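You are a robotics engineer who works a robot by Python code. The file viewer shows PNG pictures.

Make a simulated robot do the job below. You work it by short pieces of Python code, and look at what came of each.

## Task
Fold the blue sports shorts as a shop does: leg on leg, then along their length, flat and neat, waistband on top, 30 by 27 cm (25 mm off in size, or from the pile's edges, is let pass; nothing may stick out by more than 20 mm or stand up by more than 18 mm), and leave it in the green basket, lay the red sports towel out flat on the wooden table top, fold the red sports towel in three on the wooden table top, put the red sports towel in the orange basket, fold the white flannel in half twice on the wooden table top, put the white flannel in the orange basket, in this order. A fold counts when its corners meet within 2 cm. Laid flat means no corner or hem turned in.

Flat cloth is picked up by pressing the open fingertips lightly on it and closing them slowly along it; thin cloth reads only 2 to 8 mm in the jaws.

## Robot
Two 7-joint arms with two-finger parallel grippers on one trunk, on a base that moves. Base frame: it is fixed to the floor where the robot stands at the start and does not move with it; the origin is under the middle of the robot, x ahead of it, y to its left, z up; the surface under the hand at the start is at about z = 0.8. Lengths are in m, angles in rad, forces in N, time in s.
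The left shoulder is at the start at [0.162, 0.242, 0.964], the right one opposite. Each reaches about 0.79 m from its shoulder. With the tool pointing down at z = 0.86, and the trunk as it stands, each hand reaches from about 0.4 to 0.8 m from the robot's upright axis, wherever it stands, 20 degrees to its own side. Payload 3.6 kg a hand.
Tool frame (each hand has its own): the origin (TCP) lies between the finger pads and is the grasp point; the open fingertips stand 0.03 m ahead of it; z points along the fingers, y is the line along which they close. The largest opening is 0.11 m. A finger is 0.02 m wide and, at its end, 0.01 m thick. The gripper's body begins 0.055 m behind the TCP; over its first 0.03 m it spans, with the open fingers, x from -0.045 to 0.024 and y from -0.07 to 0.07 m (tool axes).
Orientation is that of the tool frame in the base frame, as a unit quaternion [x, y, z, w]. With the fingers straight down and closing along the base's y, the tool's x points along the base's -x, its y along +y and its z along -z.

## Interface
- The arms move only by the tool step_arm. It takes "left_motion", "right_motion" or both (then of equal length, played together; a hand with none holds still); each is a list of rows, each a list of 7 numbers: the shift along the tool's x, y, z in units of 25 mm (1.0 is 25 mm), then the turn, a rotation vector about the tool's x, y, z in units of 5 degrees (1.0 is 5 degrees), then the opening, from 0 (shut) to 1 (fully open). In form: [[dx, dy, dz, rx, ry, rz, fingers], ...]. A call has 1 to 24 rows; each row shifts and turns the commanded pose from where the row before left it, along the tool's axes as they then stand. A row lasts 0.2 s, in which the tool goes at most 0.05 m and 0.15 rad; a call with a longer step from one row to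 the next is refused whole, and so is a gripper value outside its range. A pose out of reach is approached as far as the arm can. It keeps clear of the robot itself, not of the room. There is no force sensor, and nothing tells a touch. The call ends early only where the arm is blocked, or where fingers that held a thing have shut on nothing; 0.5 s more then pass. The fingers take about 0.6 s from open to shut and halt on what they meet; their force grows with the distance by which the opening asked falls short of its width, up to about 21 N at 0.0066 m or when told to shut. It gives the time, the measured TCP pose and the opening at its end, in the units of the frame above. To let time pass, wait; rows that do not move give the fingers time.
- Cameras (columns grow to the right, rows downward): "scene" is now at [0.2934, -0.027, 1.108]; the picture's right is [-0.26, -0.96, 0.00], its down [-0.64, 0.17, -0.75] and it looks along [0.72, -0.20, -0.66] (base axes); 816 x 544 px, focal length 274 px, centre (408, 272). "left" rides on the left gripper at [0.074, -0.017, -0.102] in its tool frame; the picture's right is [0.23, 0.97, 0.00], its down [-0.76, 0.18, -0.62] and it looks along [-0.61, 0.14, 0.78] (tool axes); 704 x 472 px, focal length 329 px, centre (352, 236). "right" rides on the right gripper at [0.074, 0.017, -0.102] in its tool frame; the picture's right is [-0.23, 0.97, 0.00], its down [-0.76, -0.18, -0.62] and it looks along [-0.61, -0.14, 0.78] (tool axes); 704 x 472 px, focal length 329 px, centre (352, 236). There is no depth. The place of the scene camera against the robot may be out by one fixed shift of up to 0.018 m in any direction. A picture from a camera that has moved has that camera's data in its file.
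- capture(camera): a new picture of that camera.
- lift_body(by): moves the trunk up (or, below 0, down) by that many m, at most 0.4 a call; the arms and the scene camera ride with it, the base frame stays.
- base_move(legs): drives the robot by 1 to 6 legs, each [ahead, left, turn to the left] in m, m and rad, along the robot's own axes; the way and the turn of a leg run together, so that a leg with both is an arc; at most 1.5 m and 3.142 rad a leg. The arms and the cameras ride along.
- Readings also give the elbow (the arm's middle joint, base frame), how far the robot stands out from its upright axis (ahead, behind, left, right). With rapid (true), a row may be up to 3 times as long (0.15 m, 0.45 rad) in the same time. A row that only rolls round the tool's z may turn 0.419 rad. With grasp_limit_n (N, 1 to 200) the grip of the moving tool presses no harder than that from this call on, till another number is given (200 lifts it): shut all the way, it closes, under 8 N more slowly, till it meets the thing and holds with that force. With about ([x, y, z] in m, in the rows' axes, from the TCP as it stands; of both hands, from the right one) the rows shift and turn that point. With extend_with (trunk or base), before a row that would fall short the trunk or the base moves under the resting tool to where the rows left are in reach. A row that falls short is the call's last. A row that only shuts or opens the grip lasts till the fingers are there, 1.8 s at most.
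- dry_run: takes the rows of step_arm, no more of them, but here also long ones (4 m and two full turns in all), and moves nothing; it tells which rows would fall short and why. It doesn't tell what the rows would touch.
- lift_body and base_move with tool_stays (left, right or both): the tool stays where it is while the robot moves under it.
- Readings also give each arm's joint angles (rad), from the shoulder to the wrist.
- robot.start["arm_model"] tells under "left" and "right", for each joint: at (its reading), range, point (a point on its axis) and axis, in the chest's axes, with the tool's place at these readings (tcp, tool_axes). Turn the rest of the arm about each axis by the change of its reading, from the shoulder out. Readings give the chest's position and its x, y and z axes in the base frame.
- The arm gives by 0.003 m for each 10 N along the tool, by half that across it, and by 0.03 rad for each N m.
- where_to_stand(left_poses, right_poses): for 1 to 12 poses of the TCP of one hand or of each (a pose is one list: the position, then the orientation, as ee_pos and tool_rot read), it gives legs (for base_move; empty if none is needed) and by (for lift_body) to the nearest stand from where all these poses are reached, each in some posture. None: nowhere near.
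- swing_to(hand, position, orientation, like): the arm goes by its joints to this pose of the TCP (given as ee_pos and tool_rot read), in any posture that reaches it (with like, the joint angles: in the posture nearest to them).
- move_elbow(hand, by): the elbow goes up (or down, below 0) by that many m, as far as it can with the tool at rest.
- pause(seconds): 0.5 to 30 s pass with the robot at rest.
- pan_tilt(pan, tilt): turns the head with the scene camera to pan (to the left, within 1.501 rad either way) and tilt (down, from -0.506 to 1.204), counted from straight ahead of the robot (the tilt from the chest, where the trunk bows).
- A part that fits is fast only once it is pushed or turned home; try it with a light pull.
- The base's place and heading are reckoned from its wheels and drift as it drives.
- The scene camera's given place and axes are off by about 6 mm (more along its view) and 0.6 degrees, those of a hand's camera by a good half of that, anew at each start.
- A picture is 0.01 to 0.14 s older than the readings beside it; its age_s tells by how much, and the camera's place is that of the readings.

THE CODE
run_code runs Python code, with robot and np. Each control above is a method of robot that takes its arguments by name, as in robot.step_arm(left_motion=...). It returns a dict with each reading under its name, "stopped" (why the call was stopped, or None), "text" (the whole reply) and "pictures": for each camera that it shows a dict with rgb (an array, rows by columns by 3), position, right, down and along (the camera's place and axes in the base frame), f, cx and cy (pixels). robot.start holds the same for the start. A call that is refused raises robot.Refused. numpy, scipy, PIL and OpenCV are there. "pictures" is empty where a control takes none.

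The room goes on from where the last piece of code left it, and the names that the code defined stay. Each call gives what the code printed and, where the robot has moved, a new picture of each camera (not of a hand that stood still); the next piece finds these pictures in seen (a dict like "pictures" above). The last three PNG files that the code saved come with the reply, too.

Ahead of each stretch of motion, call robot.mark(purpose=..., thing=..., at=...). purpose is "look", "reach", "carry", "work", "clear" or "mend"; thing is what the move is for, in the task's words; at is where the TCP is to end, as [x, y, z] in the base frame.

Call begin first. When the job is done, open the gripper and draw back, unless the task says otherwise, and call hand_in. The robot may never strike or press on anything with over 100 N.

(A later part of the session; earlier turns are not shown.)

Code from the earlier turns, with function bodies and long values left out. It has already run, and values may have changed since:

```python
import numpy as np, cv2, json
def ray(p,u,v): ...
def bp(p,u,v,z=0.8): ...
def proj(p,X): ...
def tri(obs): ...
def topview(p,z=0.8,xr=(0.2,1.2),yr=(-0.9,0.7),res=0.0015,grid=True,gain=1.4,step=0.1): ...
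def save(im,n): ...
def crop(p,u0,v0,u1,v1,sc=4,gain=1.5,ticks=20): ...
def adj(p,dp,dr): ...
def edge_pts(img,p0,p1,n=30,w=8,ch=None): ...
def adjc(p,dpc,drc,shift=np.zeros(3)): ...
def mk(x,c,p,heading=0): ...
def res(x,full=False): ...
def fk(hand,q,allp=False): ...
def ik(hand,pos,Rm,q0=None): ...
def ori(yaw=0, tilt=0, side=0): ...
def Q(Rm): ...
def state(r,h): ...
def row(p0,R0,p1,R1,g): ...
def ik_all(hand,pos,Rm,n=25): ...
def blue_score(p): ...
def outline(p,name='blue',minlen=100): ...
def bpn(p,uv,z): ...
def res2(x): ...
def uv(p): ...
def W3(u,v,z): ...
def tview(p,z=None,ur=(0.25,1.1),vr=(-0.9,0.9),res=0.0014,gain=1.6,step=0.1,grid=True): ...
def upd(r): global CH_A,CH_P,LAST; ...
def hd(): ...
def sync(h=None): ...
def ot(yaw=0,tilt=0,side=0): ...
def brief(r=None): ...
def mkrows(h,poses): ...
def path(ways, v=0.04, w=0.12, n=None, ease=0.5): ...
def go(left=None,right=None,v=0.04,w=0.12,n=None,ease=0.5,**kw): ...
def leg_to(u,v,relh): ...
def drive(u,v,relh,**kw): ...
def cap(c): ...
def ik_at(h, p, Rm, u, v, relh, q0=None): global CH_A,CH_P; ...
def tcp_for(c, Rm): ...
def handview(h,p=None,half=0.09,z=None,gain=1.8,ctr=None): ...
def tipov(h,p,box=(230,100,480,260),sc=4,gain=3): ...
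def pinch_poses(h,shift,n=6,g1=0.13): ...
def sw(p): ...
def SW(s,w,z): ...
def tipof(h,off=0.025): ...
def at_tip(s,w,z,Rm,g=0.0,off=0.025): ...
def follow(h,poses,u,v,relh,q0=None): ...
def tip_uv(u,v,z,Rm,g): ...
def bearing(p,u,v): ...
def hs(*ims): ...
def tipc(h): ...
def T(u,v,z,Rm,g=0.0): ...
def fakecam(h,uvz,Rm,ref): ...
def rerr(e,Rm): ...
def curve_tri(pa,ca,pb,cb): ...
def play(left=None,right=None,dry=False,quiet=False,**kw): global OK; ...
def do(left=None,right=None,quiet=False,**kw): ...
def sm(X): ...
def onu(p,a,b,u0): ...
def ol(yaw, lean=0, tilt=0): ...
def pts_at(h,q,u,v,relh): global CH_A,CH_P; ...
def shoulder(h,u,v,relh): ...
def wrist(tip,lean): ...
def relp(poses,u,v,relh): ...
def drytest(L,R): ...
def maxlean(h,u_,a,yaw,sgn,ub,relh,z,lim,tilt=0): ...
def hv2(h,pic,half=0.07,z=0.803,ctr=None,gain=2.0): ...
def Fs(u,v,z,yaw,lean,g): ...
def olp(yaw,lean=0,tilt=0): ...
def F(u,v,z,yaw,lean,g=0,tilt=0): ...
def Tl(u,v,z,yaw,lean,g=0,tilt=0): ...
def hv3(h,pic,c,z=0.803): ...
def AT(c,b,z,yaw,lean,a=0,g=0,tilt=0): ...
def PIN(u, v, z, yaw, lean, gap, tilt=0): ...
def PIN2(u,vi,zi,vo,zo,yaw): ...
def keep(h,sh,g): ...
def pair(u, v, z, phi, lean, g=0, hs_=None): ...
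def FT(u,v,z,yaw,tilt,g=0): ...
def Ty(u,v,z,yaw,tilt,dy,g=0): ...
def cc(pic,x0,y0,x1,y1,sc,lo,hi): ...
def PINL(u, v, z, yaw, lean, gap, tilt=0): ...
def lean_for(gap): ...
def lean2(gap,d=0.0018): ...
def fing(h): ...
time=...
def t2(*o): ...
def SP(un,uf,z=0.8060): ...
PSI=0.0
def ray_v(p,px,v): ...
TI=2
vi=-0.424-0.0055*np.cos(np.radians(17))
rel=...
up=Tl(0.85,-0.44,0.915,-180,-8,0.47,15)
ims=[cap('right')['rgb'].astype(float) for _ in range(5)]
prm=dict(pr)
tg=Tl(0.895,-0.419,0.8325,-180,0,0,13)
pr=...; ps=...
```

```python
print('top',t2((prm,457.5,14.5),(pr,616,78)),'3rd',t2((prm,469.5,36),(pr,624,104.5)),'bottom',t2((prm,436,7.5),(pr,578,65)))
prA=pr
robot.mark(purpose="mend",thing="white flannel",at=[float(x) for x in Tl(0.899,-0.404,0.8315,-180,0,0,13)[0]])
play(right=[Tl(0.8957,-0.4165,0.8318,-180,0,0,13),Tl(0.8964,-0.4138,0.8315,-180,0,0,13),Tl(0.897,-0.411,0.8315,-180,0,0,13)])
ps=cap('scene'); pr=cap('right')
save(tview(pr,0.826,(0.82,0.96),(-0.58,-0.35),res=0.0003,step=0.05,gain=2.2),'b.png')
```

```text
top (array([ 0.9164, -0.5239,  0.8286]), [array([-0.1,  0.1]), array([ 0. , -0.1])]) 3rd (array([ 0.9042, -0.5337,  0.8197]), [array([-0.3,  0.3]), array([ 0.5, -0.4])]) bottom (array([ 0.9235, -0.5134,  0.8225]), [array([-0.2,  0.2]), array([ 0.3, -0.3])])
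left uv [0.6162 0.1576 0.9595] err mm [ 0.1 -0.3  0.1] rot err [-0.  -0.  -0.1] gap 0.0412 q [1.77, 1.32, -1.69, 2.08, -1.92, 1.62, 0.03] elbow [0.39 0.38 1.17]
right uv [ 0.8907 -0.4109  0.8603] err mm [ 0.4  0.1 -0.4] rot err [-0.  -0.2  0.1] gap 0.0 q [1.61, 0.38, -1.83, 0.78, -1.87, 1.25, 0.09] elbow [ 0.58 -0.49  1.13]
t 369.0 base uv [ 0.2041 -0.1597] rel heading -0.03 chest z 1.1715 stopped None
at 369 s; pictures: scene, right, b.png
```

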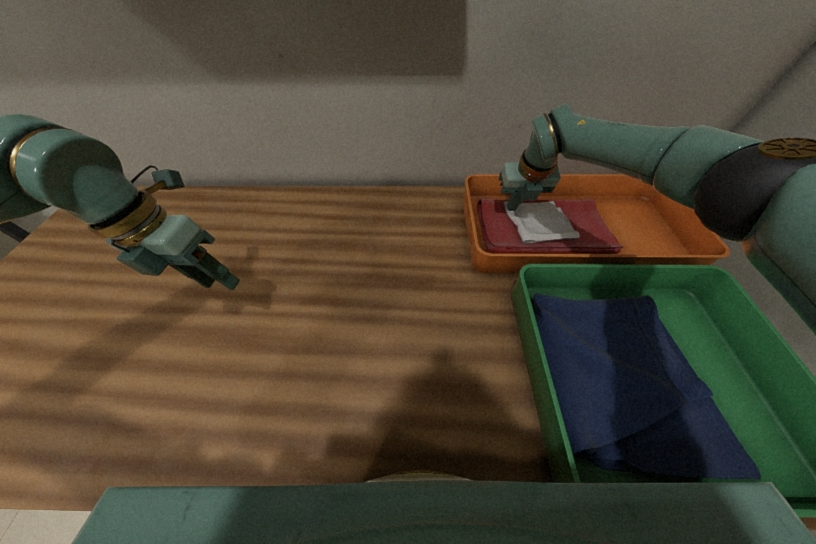

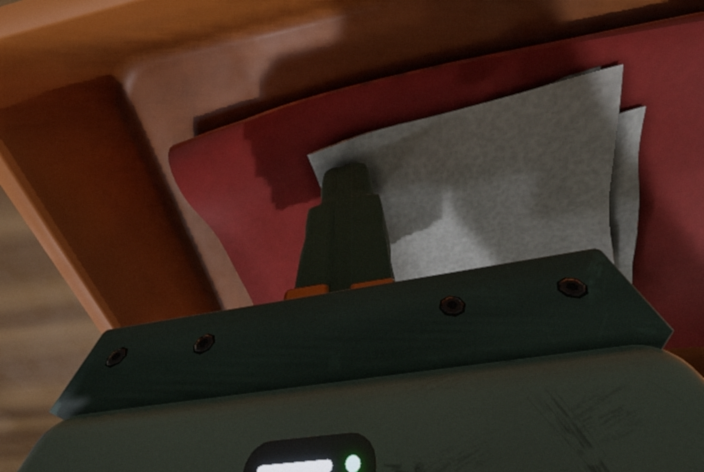

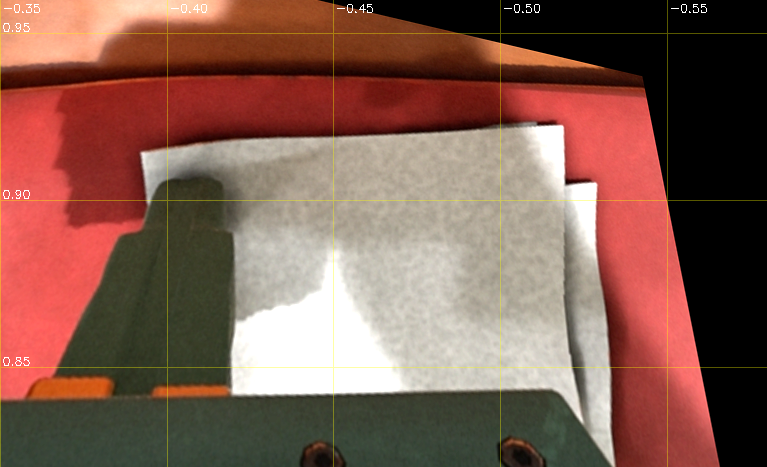

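```python
def TT(u,v,z): return Tl(u,v,z,-180,0,0,13)
play(right=[TT(0.896,-0.414,0.8315),TT(0.8945,-0.4175,0.8315),TT(0.893,-0.421,0.8315)],quiet=True)
prB=cap('right')
play(right=[TT(0.893,-0.421,0.829),TT(0.893,-0.421,0.8268),TT(0.8935,-0.4185,0.8265),TT(0.8942,-0.416,0.8265),TT(0.895,-0.4135,0.8265)])
pr=cap('right')
save(tview(prB,0.823,(0.84,0.95),(-0.56,-0.36),res=0.00025,step=0.02,gain=2.2),'a.png')
save(tview(pr,0.823,(0.84,0.95),(-0.56,-0.36),res=0.00025,step=0.02,gain=2.2),'b.png')
```

```text
left uv [0.6162 0.1576 0.9595] err mm [ 0.1 -0.3  0.1] rot err [-0.  -0.  -0.1] gap 0.0412 q [1.77, 1.32, -1.69, 2.08, -1.92, 1.62, 0.03] elbow [0.39 0.38 1.17]
right uv [ 0.8878 -0.4135  0.8559] err mm [-0.5 -0.   0.2] rot err [-0.  -0.2  0.1] gap 0.0 q [1.61, 0.39, -1.84, 0.8, -1.88, 1.24, 0.1] elbow [ 0.58 -0.5   1.12]
t 371.2 base uv [ 0.2041 -0.1597] rel heading -0.03 chest z 1.1715 stopped None
at 371 s; pictures: scene, right, a.png, b.png
```

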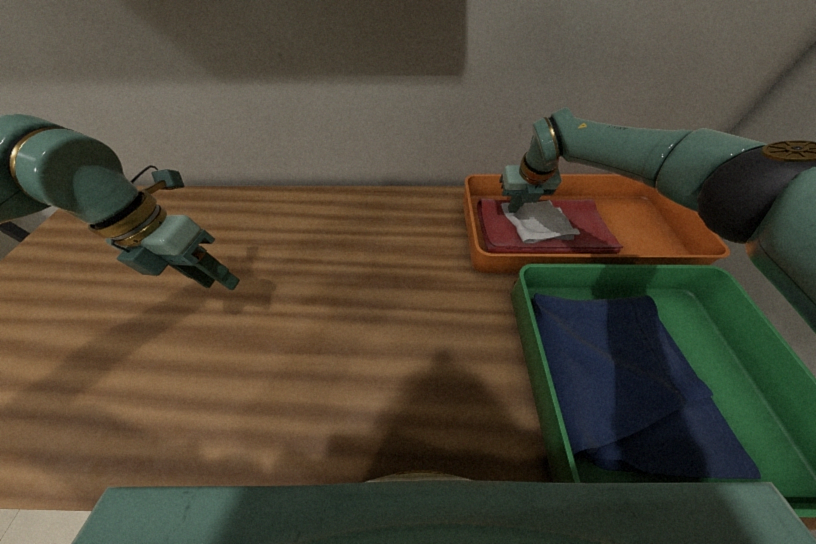

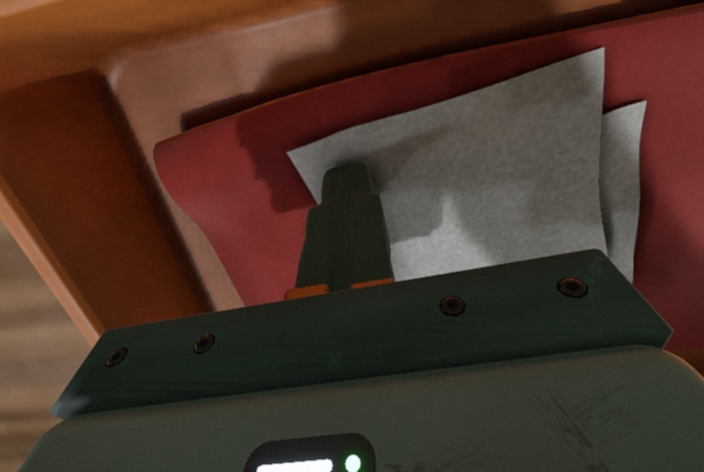

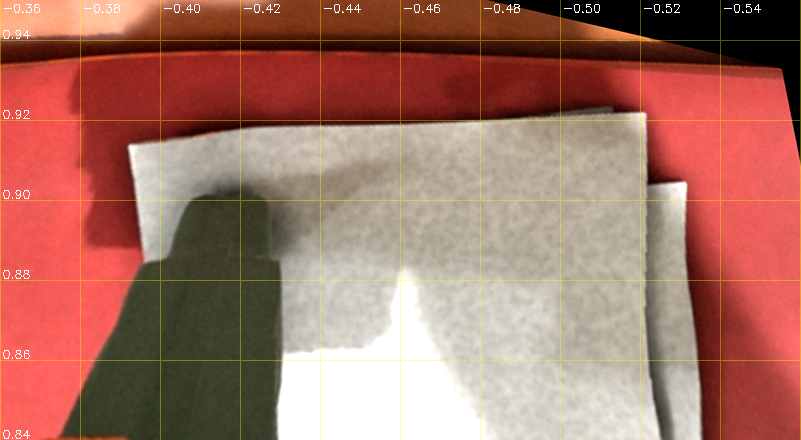

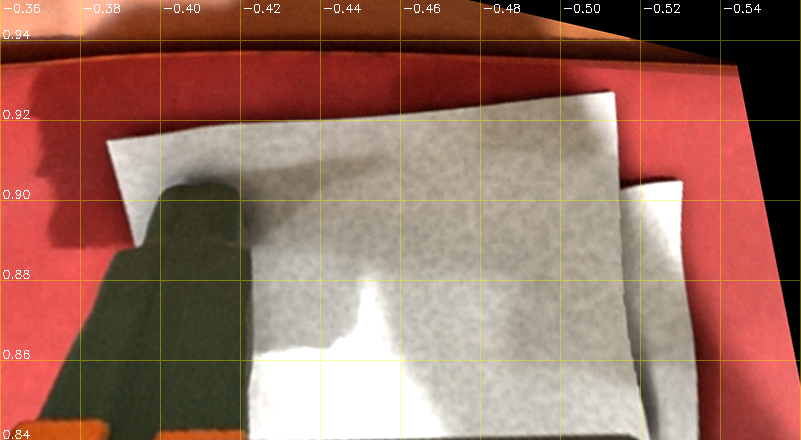

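```python
def T3(u,v,z): return Tl(u,v,z,-180,0,0,25)
tg=T3(0.899,-0.5235,0.8245)
path_=[TT(0.895,-0.4135,0.842),Tl(0.897,-0.47,0.856,-180,0,0,20),T3(0.899,-0.5245,0.842)]
go(right=path_+[tg,T3(0.912,-0.509,0.8245),T3(0.912,-0.512,0.85)],dry=True); print(OK)
if OK:
    robot.mark(purpose="mend",thing="white flannel",at=[float(x) for x in tg[0]])
    do(right=path_,v=0.02)
    pr=cap('right'); ps=cap('scene')
    save(tview(pr,0.821,(0.84,0.95),(-0.58,-0.38),res=0.00025,step=0.02,gain=2.2),'b.png')
```

```text
True
left uv [0.6162 0.1575 0.9595] err mm [ 0.1 -0.4  0.1] rot err [0. 0. 0.] gap 0.0412 q [1.77, 1.32, -1.69, 2.08, -1.92, 1.62, 0.03] elbow [0.39 0.38 1.17]
right uv [ 0.886  -0.5253  0.8686] err mm [-0.3 -0.8 -0.6] rot err [ 0.  -0.1  0.2] gap 0.0 q [1.6, 0.71, -1.78, 1.03, -1.94, 0.99, 0.14] elbow [ 0.53 -0.58  1.13]
t 373.2 base uv [ 0.2041 -0.1597] rel heading -0.03 chest z 1.1715 stopped None
at 373 s; pictures: scene, right, b.png
```

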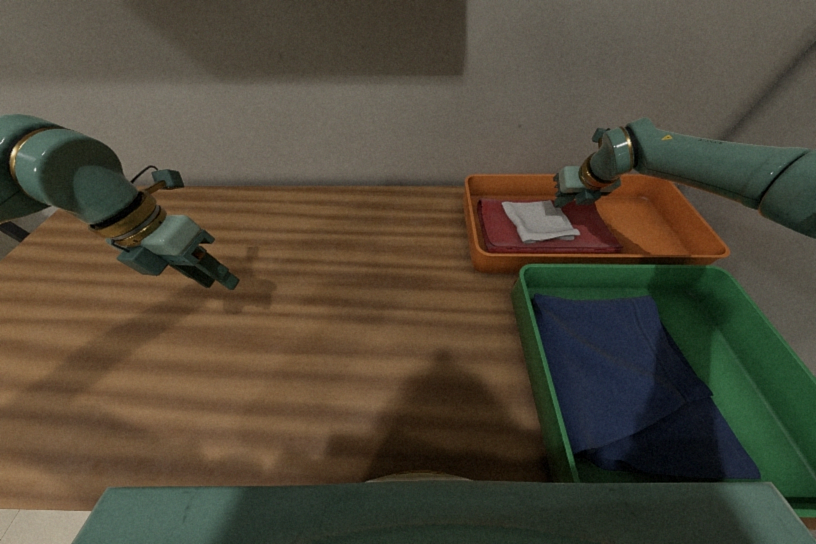

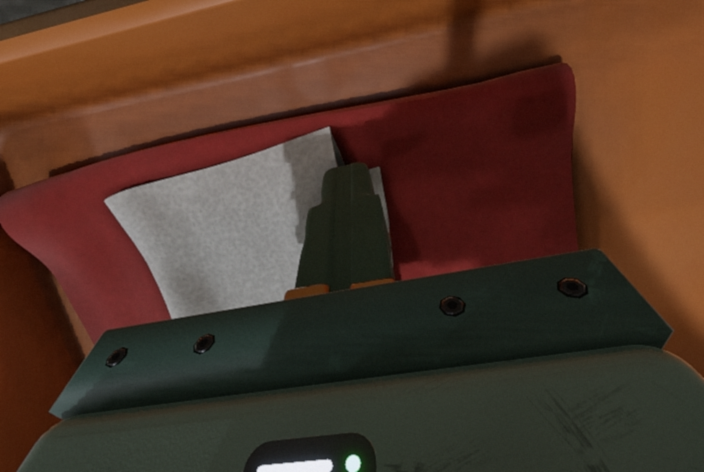

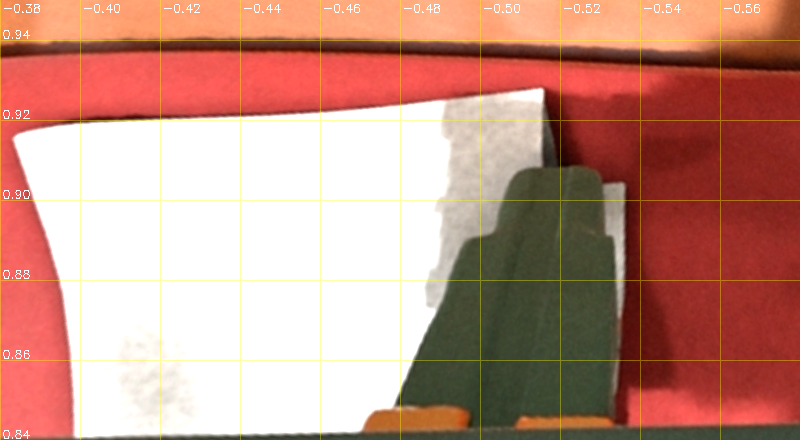

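```python
play(right=[T3(0.899,-0.5255,0.834),T3(0.899,-0.5255,0.828),T3(0.899,-0.5255,0.8245)])
prC=pr
pr=cap('right'); ps=cap('scene')
save(crop(pr,280,100,420,260,sc=6,gain=2.5),'a.png')
```

```text
left uv [0.6161 0.1577 0.9596] err mm [-0.  -0.2  0.2] rot err [-0.  -0.  -0.1] gap 0.0412 q [1.77, 1.32, -1.69, 2.08, -1.92, 1.62, 0.03] elbow [0.39 0.38 1.17]
right uv [ 0.8861 -0.5259  0.8522] err mm [-0.2 -0.4  0.5] rot err [ 0.  -0.1  0.2] gap 0.0 q [1.56, 0.69, -1.78, 0.99, -1.93, 0.96, 0.13] elbow [ 0.54 -0.58  1.12]
t 374.1 base uv [ 0.2041 -0.1597] rel heading -0.03 chest z 1.1716 stopped None
at 374 s; pictures: scene, right, a.png
```

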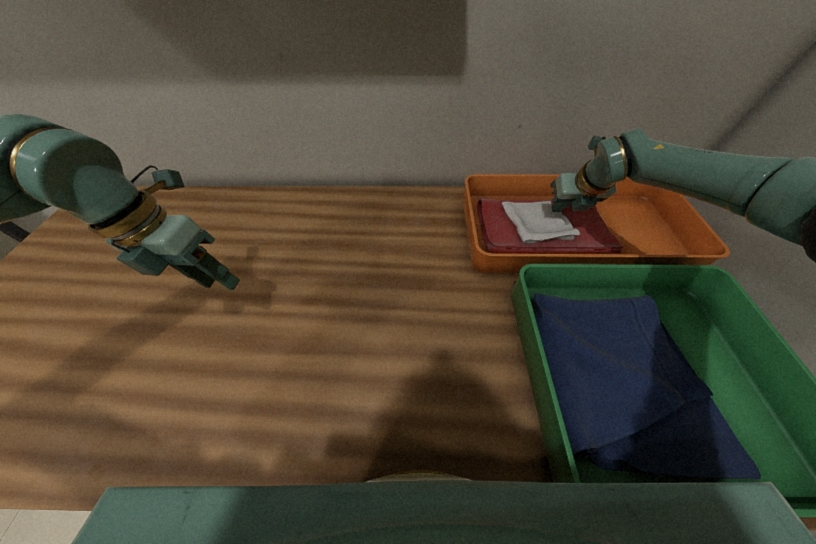

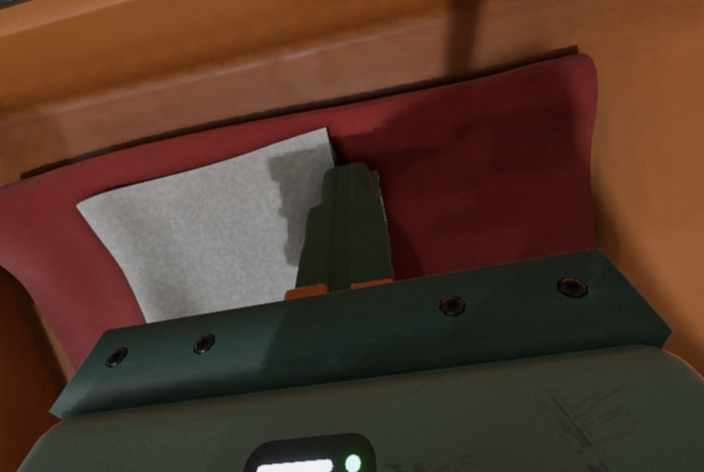

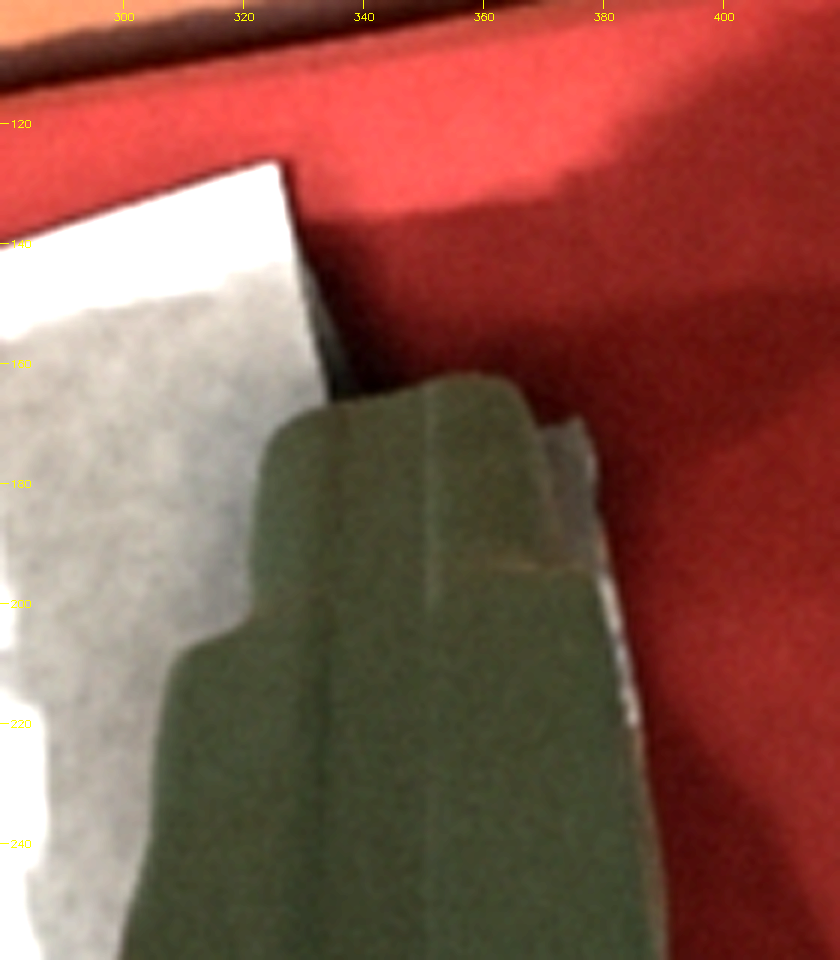

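```python
prD=pr
play(right=[T3(0.902,-0.5235,0.8248),T3(0.905,-0.521,0.8248),T3(0.908,-0.518,0.8248)])
pr=cap('right'); ps=cap('scene')
save(tview(prD,0.821,(0.84,0.96),(-0.66,-0.36),res=0.0003,step=0.02,gain=2.0),'a.png')
save(tview(pr,0.821,(0.84,0.96),(-0.66,-0.36),res=0.0003,step=0.02,gain=2.0),'b.png')
ims=[cap('scene')['rgb'].astype(float) for _ in range(5)]
pm=dict(ps); pm['rgb']=np.mean(ims,0).astype(np.uint8)
save(crop(pm,490,175,630,260,sc=8,gain=1.6,ticks=10),'c.png')
```

```text
left uv [0.6161 0.1576 0.9595] err mm [ 0.  -0.3  0.1] rot err [-0.  -0.  -0.1] gap 0.0412 q [1.77, 1.32, -1.69, 2.08, -1.92, 1.62, 0.03] elbow [0.39 0.38 1.17]
right uv [ 0.8947 -0.5187  0.8525] err mm [-0.6 -0.7  0.5] rot err [ 0.  -0.1  0.2] gap 0.0 q [1.56, 0.65, -1.77, 0.93, -1.92, 0.96, 0.11] elbow [ 0.54 -0.57  1.12]
t 375.0 base uv [ 0.2041 -0.1597] rel heading -0.03 chest z 1.1715 stopped None
at 375 s; pictures: scene, right, a.png, b.png, c.png
```

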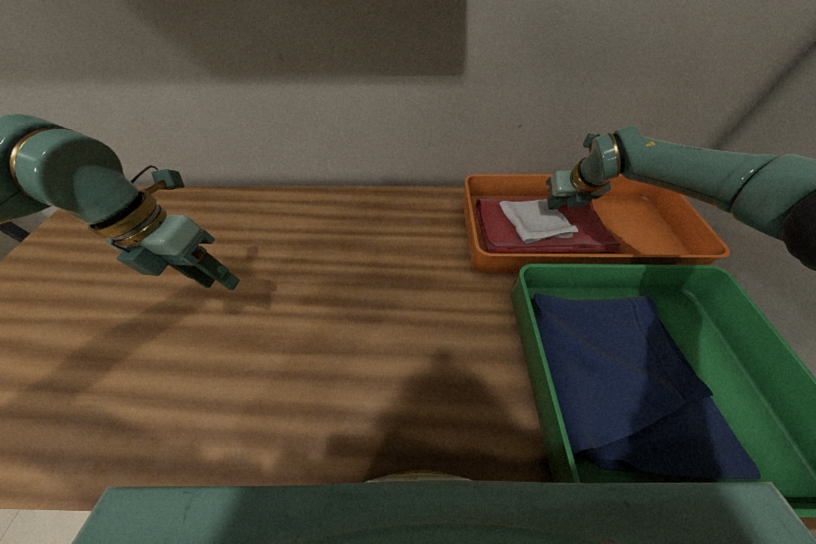

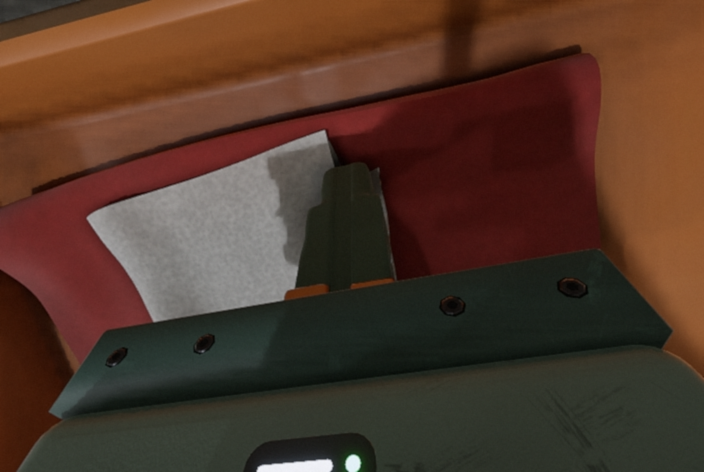

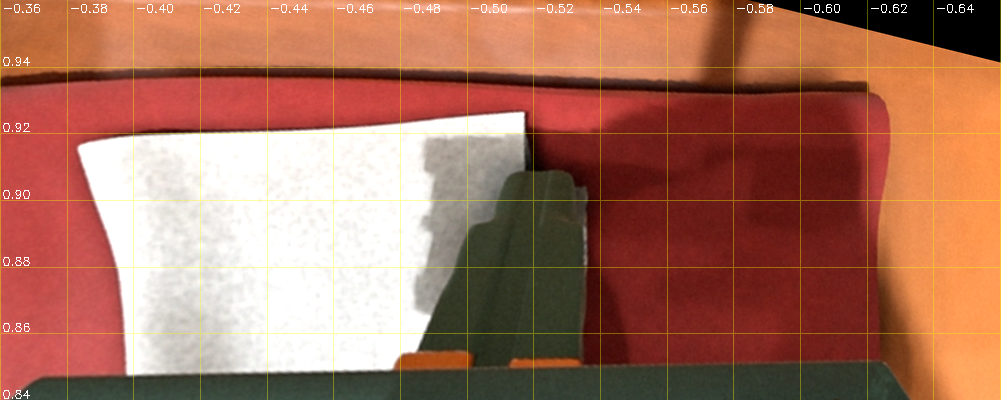

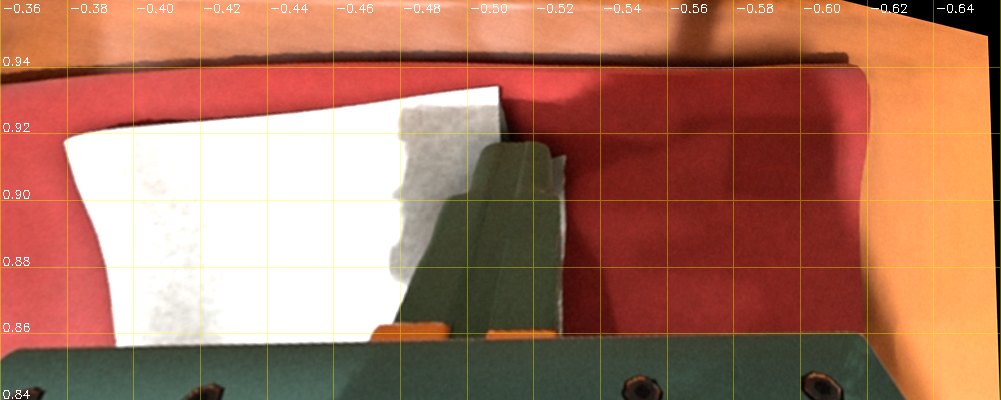

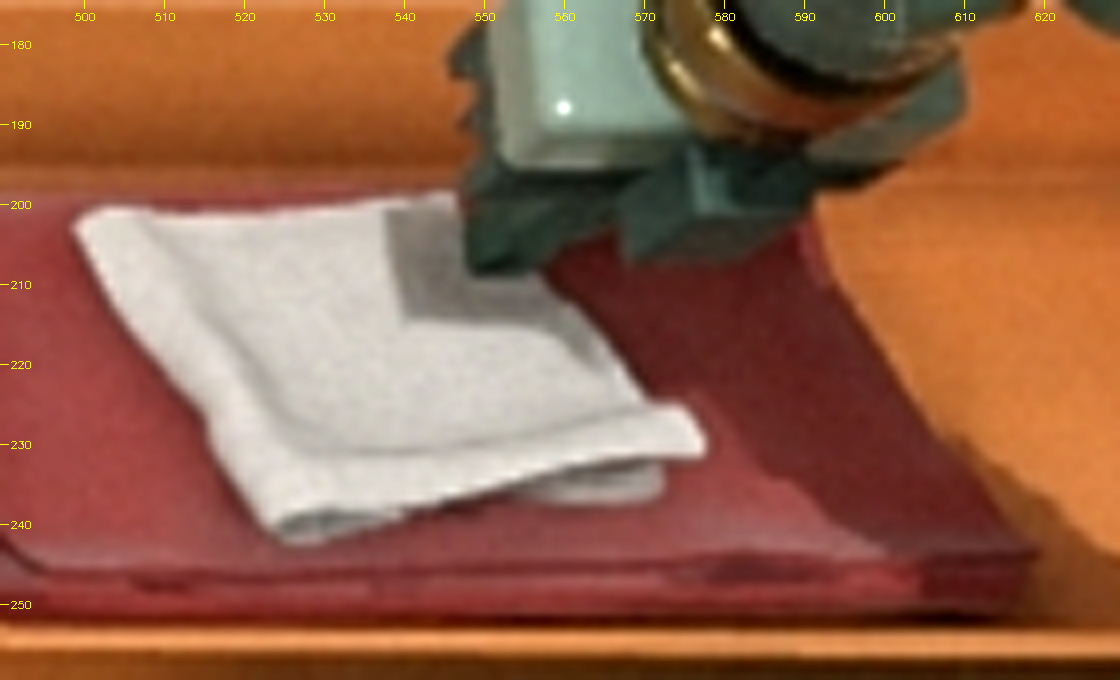

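```python
TL=28
def PN(u,v,z,gap,lean=None):
    global PSI
    PSI=-40.0
    if lean is None: lean=np.degrees(np.arcsin(0.0011/(gap+0.007)))
    p=PINL(u,v,z,-180,lean,gap,TL)
    PSI=0.0
    return p
q=PN(0.8905,-0.5455,0.8236,0.020)
Rm=q[1]; o=uv(q[0]); print('x',uv(q[0]+Rm[:,0])-o,'y',uv(q[0]+Rm[:,1])-o,'z',uv(q[0]+Rm[:,2])-o)
xh=uv(q[0]+Rm[:,0])-o
print('pin contact',np.array([0.8905,-0.5455,0.8236])-0.009*xh)
path_=[T3(0.908,-0.518,0.838),PN(0.8905,-0.5455,0.843,0.020)]
go(right=path_+[q,PN(0.8905,-0.5455,0.8236,0.037),PN(0.8905,-0.5455,0.85,0.037)],dry=True); print(OK)
if OK:
    robot.mark(purpose="mend",thing="white flannel",at=[float(x) for x in q[0]])
    do(right=path_,v=0.012,w=0.12)
    pr=cap('right'); ps=cap('scene')
    save(tview(pr,0.822,(0.84,0.96),(-0.64,-0.36),res=0.0003,step=0.02,gain=2.0),'b.png')
    save(crop(ps,455,165,640,275,sc=6,gain=1.6),'c.png')
```

```text
x [ 0.66408274 -0.58219961  0.46908178] y [-0.64225394 -0.76540844 -0.04074074] z [ 0.3827584  -0.2742144  -0.88221453]
pin contact [ 0.88452326 -0.5402602   0.81937826]
True
left uv [0.6162 0.1576 0.9595] err mm [ 0.1 -0.3  0.1] rot err [-0.  -0.  -0.1] gap 0.0412 q [1.77, 1.32, -1.69, 2.08, -1.92, 1.62, 0.03] elbow [0.39 0.38 1.17]
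right uv [ 0.8848 -0.529   0.8698] err mm [-0.6  0.6 -0.1] rot err [-0.1  0.  -0.1] gap 0.021 q [1.63, 0.62, -1.86, 1.04, -2.29, 1.2, 1.02] elbow [ 0.55 -0.56  1.13]
t 377.6 base uv [ 0.2041 -0.1597] rel heading -0.03 chest z 1.1715 stopped None
at 378 s; pictures: scene, right, b.png, c.png
```

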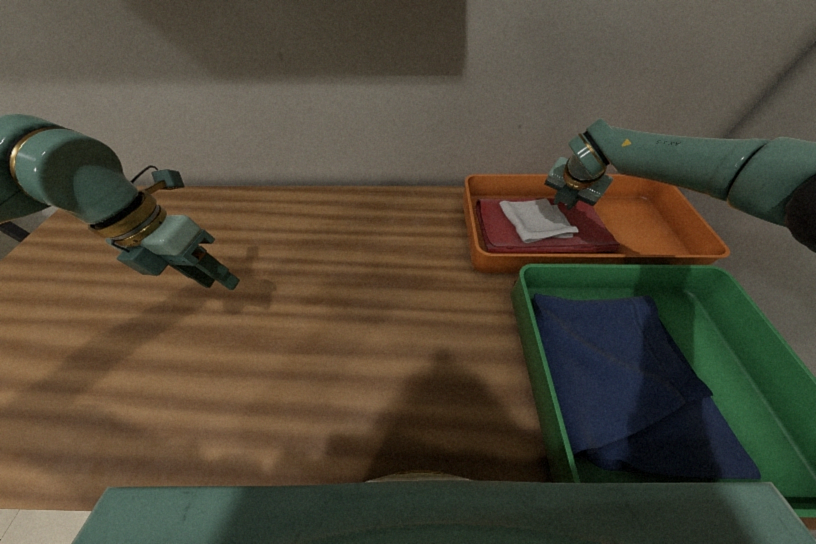

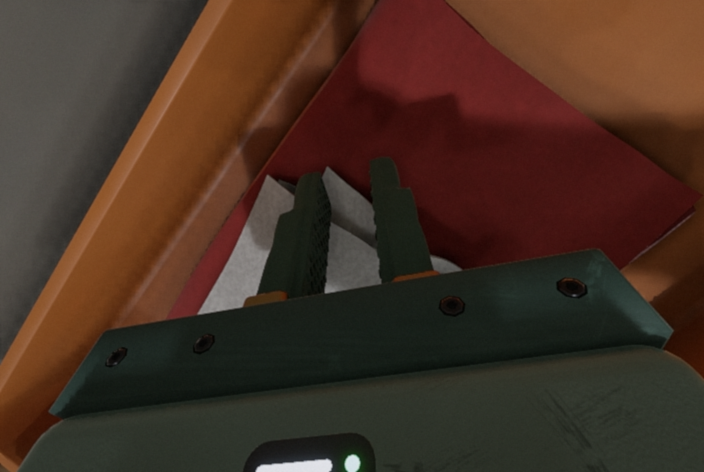

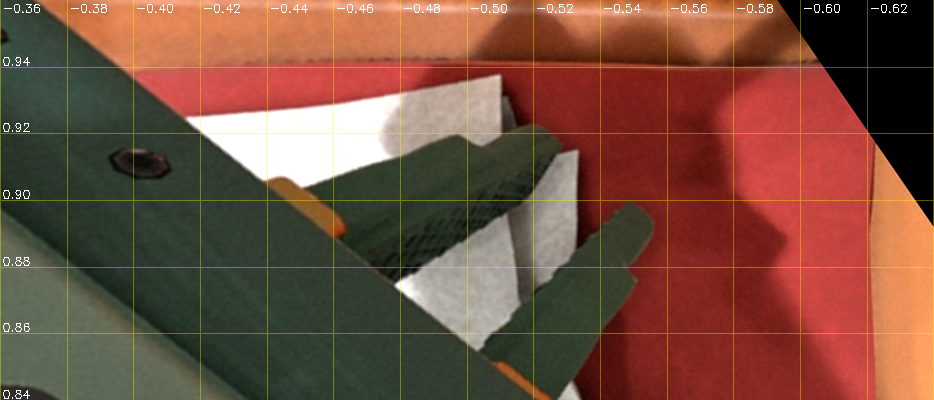

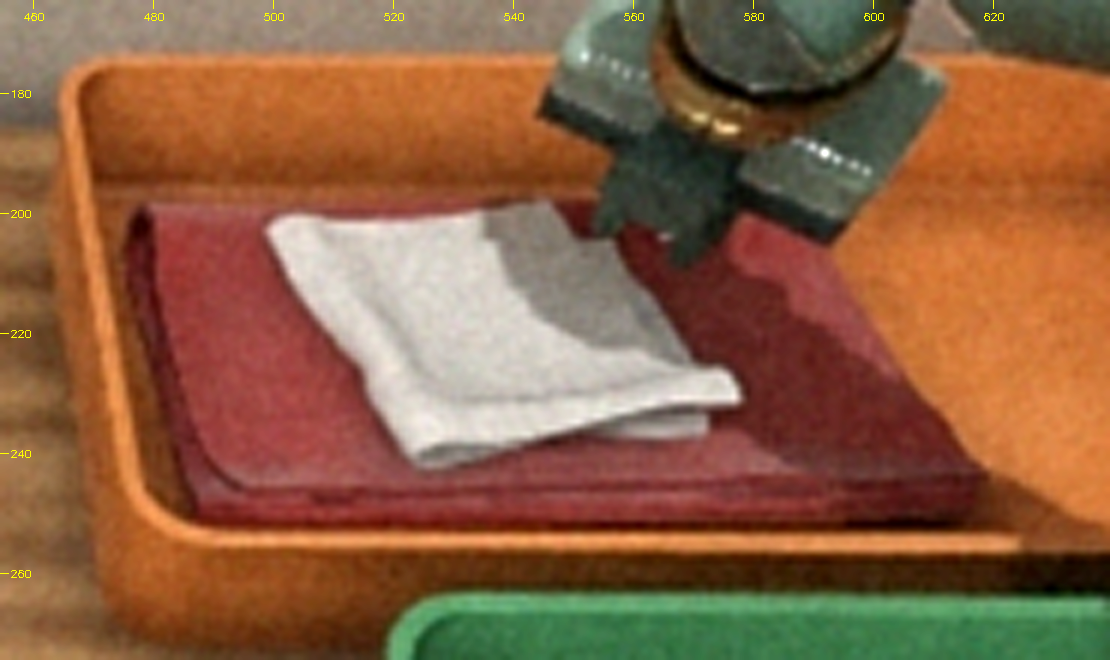

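```python
pu,pv=0.8945,-0.5465
prE=pr
play(right=[PN(pu,pv,0.834,0.020),PN(pu,pv,0.827,0.020),PN(pu,pv,0.8232,0.020)])
pr=cap('right')
save(crop(pr,230,110,440,300,sc=5,gain=2.3),'a.png')
```

```text
left uv [0.6162 0.1576 0.9596] err mm [ 0.1 -0.3  0.2] rot err [-0.  -0.  -0.1] gap 0.0412 q [1.77, 1.32, -1.69, 2.08, -1.92, 1.62, 0.03] elbow [0.39 0.38 1.17]
right uv [ 0.8891 -0.5309  0.8505] err mm [-0.4 -0.2  0.4] rot err [-0.1  0.  -0.1] gap 0.021 q [1.58, 0.58, -1.85, 0.96, -2.28, 1.15, 1.01] elbow [ 0.55 -0.55  1.12]
t 378.5 base uv [ 0.2041 -0.1597] rel heading -0.03 chest z 1.1715 stopped None
at 379 s; pictures: scene, right, a.png
```

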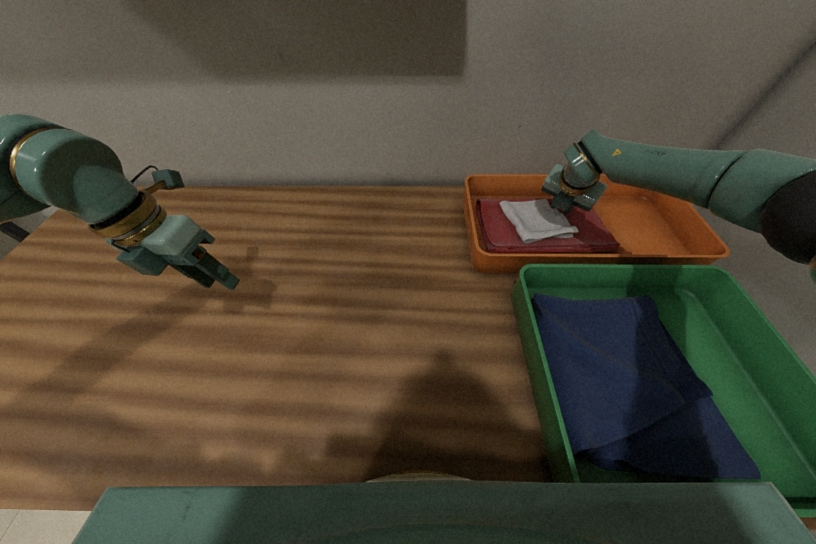

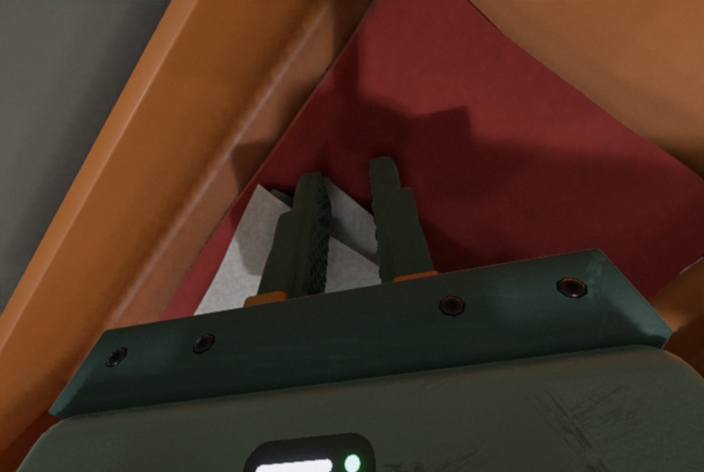

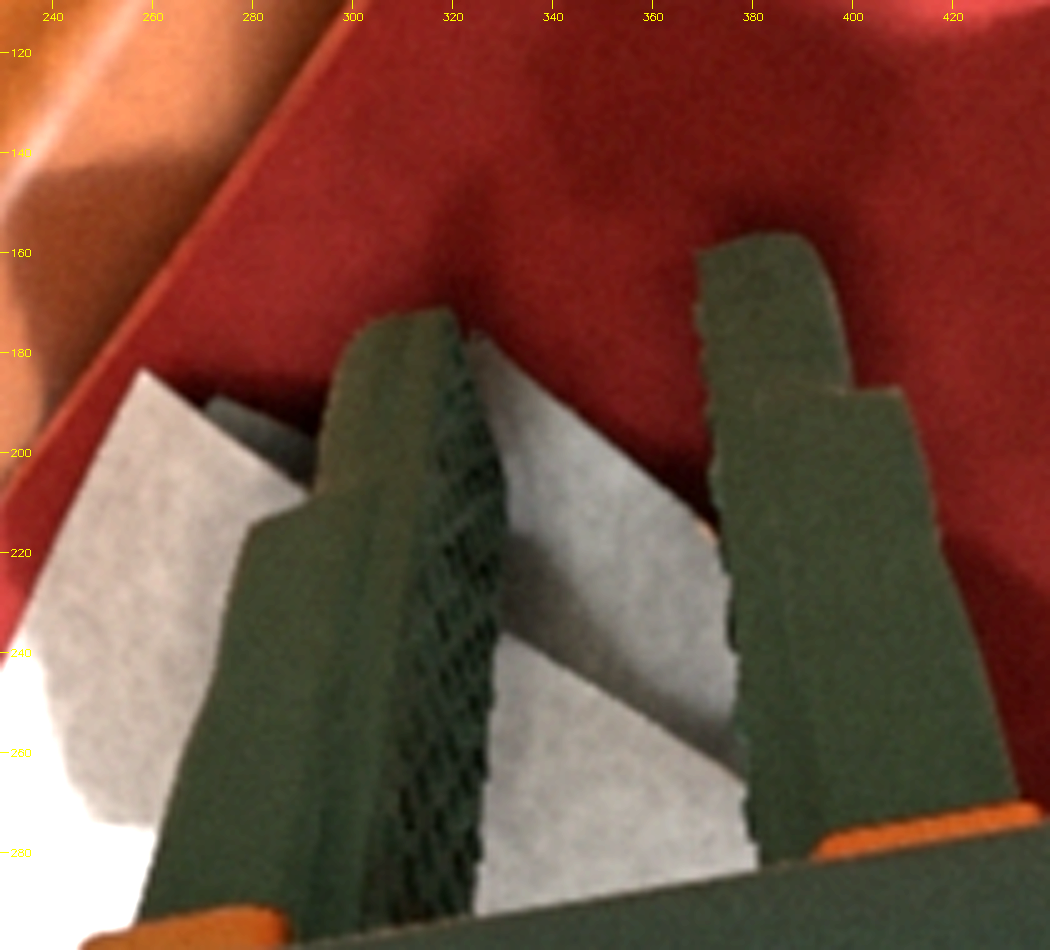

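```python
prF=pr
play(right=[PN(pu,pv,0.8222,0.020),PN(pu,pv,0.8222,0.024),PN(pu,pv,0.8222,0.028),PN(pu,pv,0.8222,0.032)])
pr=cap('right'); ps=cap('scene')
save(tview(prF,0.822,(0.85,0.96),(-0.64,-0.40),res=0.00025,step=0.02,gain=2.0),'a.png')
save(tview(pr,0.822,(0.85,0.96),(-0.64,-0.40),res=0.00025,step=0.02,gain=2.0),'b.png')
save(crop(ps,455,165,640,275,sc=6,gain=1.6),'c.png')
```

```text
left uv [0.616  0.1576 0.9595] err mm [-0.1 -0.3  0.1] rot err [-0.  -0.  -0.1] gap 0.0412 q [1.77, 1.32, -1.69, 2.08, -1.92, 1.62, 0.03] elbow [0.39 0.38 1.17]
right uv [ 0.8927 -0.5263  0.85  ] err mm [-0.8 -0.5  0.9] rot err [-0.1 -0.1 -0.2] gap 0.032 q [1.58, 0.56, -1.85, 0.93, -2.28, 1.16, 0.99] elbow [ 0.56 -0.54  1.12]
t 379.6 base uv [ 0.2041 -0.1597] rel heading -0.03 chest z 1.1715 stopped None
at 380 s; pictures: scene, right, a.png, b.png, c.png
```

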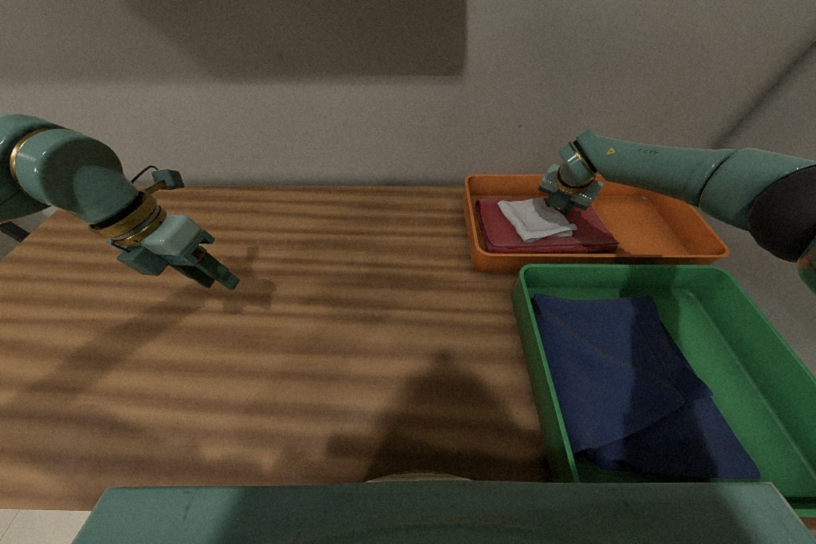

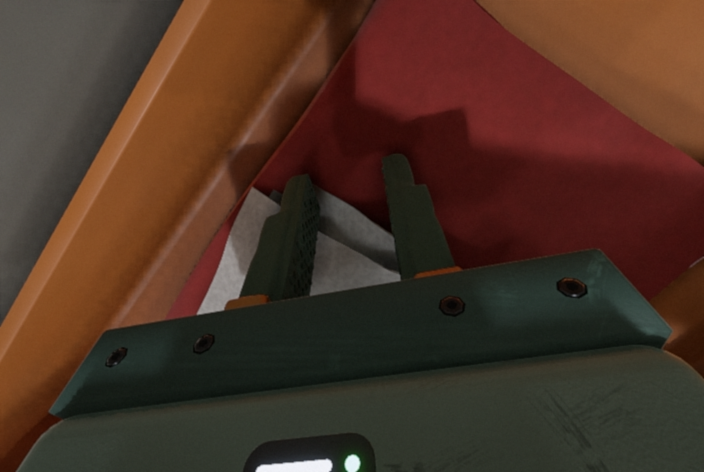

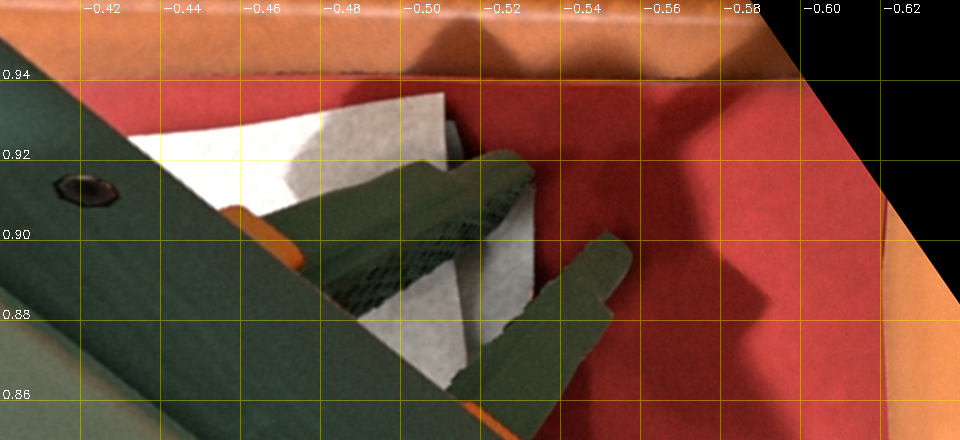

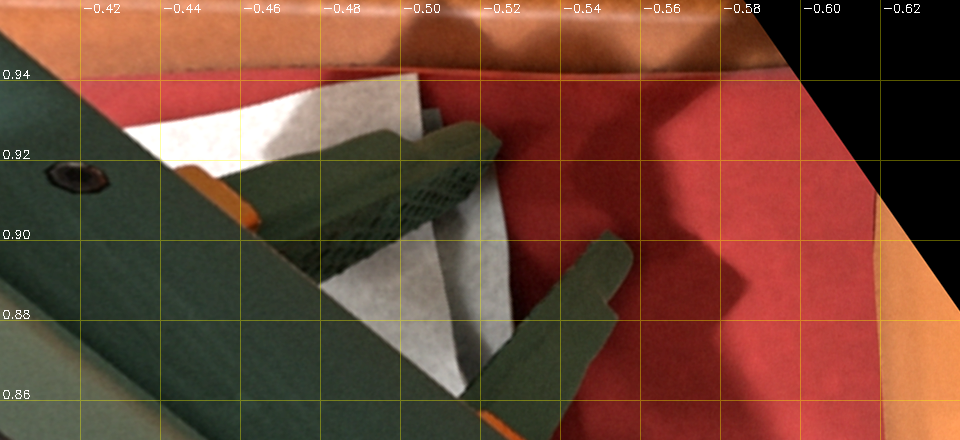

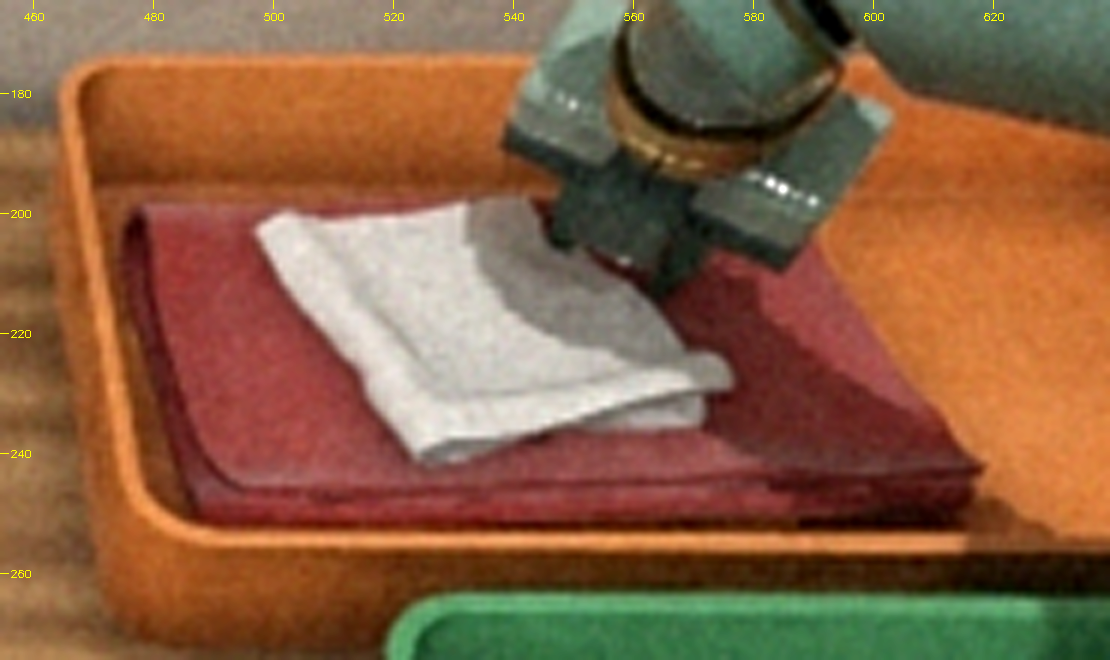

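```python
def LN(gap,d): return np.degrees(np.arcsin(d/(gap+0.007)))
play(right=[PN(pu-0.0008,pv-0.001,0.8216,0.0365,LN(0.0365,0.0020)),PN(pu-0.0016,pv-0.002,0.8214,0.041,LN(0.041,0.0024))])
pr=cap('right'); ps=cap('scene')
save(tview(pr,0.822,(0.85,0.96),(-0.64,-0.40),res=0.00025,step=0.02,gain=2.0),'b.png')
save(crop(ps,455,165,640,275,sc=6,gain=1.6),'c.png')
```

```text
left uv [0.6161 0.1577 0.9595] err mm [-0.  -0.2  0.1] rot err [-0.  -0.  -0.1] gap 0.0412 q [1.77, 1.32, -1.69, 2.08, -1.92, 1.62, 0.03] elbow [0.39 0.38 1.17]
right uv [ 0.8934 -0.5252  0.8495] err mm [-1.  -0.4  0.6] rot err [-0.1  0.  -0.2] gap 0.0408 q [1.57, 0.56, -1.84, 0.93, -2.27, 1.15, 1.0] elbow [ 0.56 -0.54  1.12]
t 380.3 base uv [ 0.2041 -0.1597] rel heading -0.03 chest z 1.1715 stopped None
at 380 s; pictures: scene, right, b.png, c.png
```

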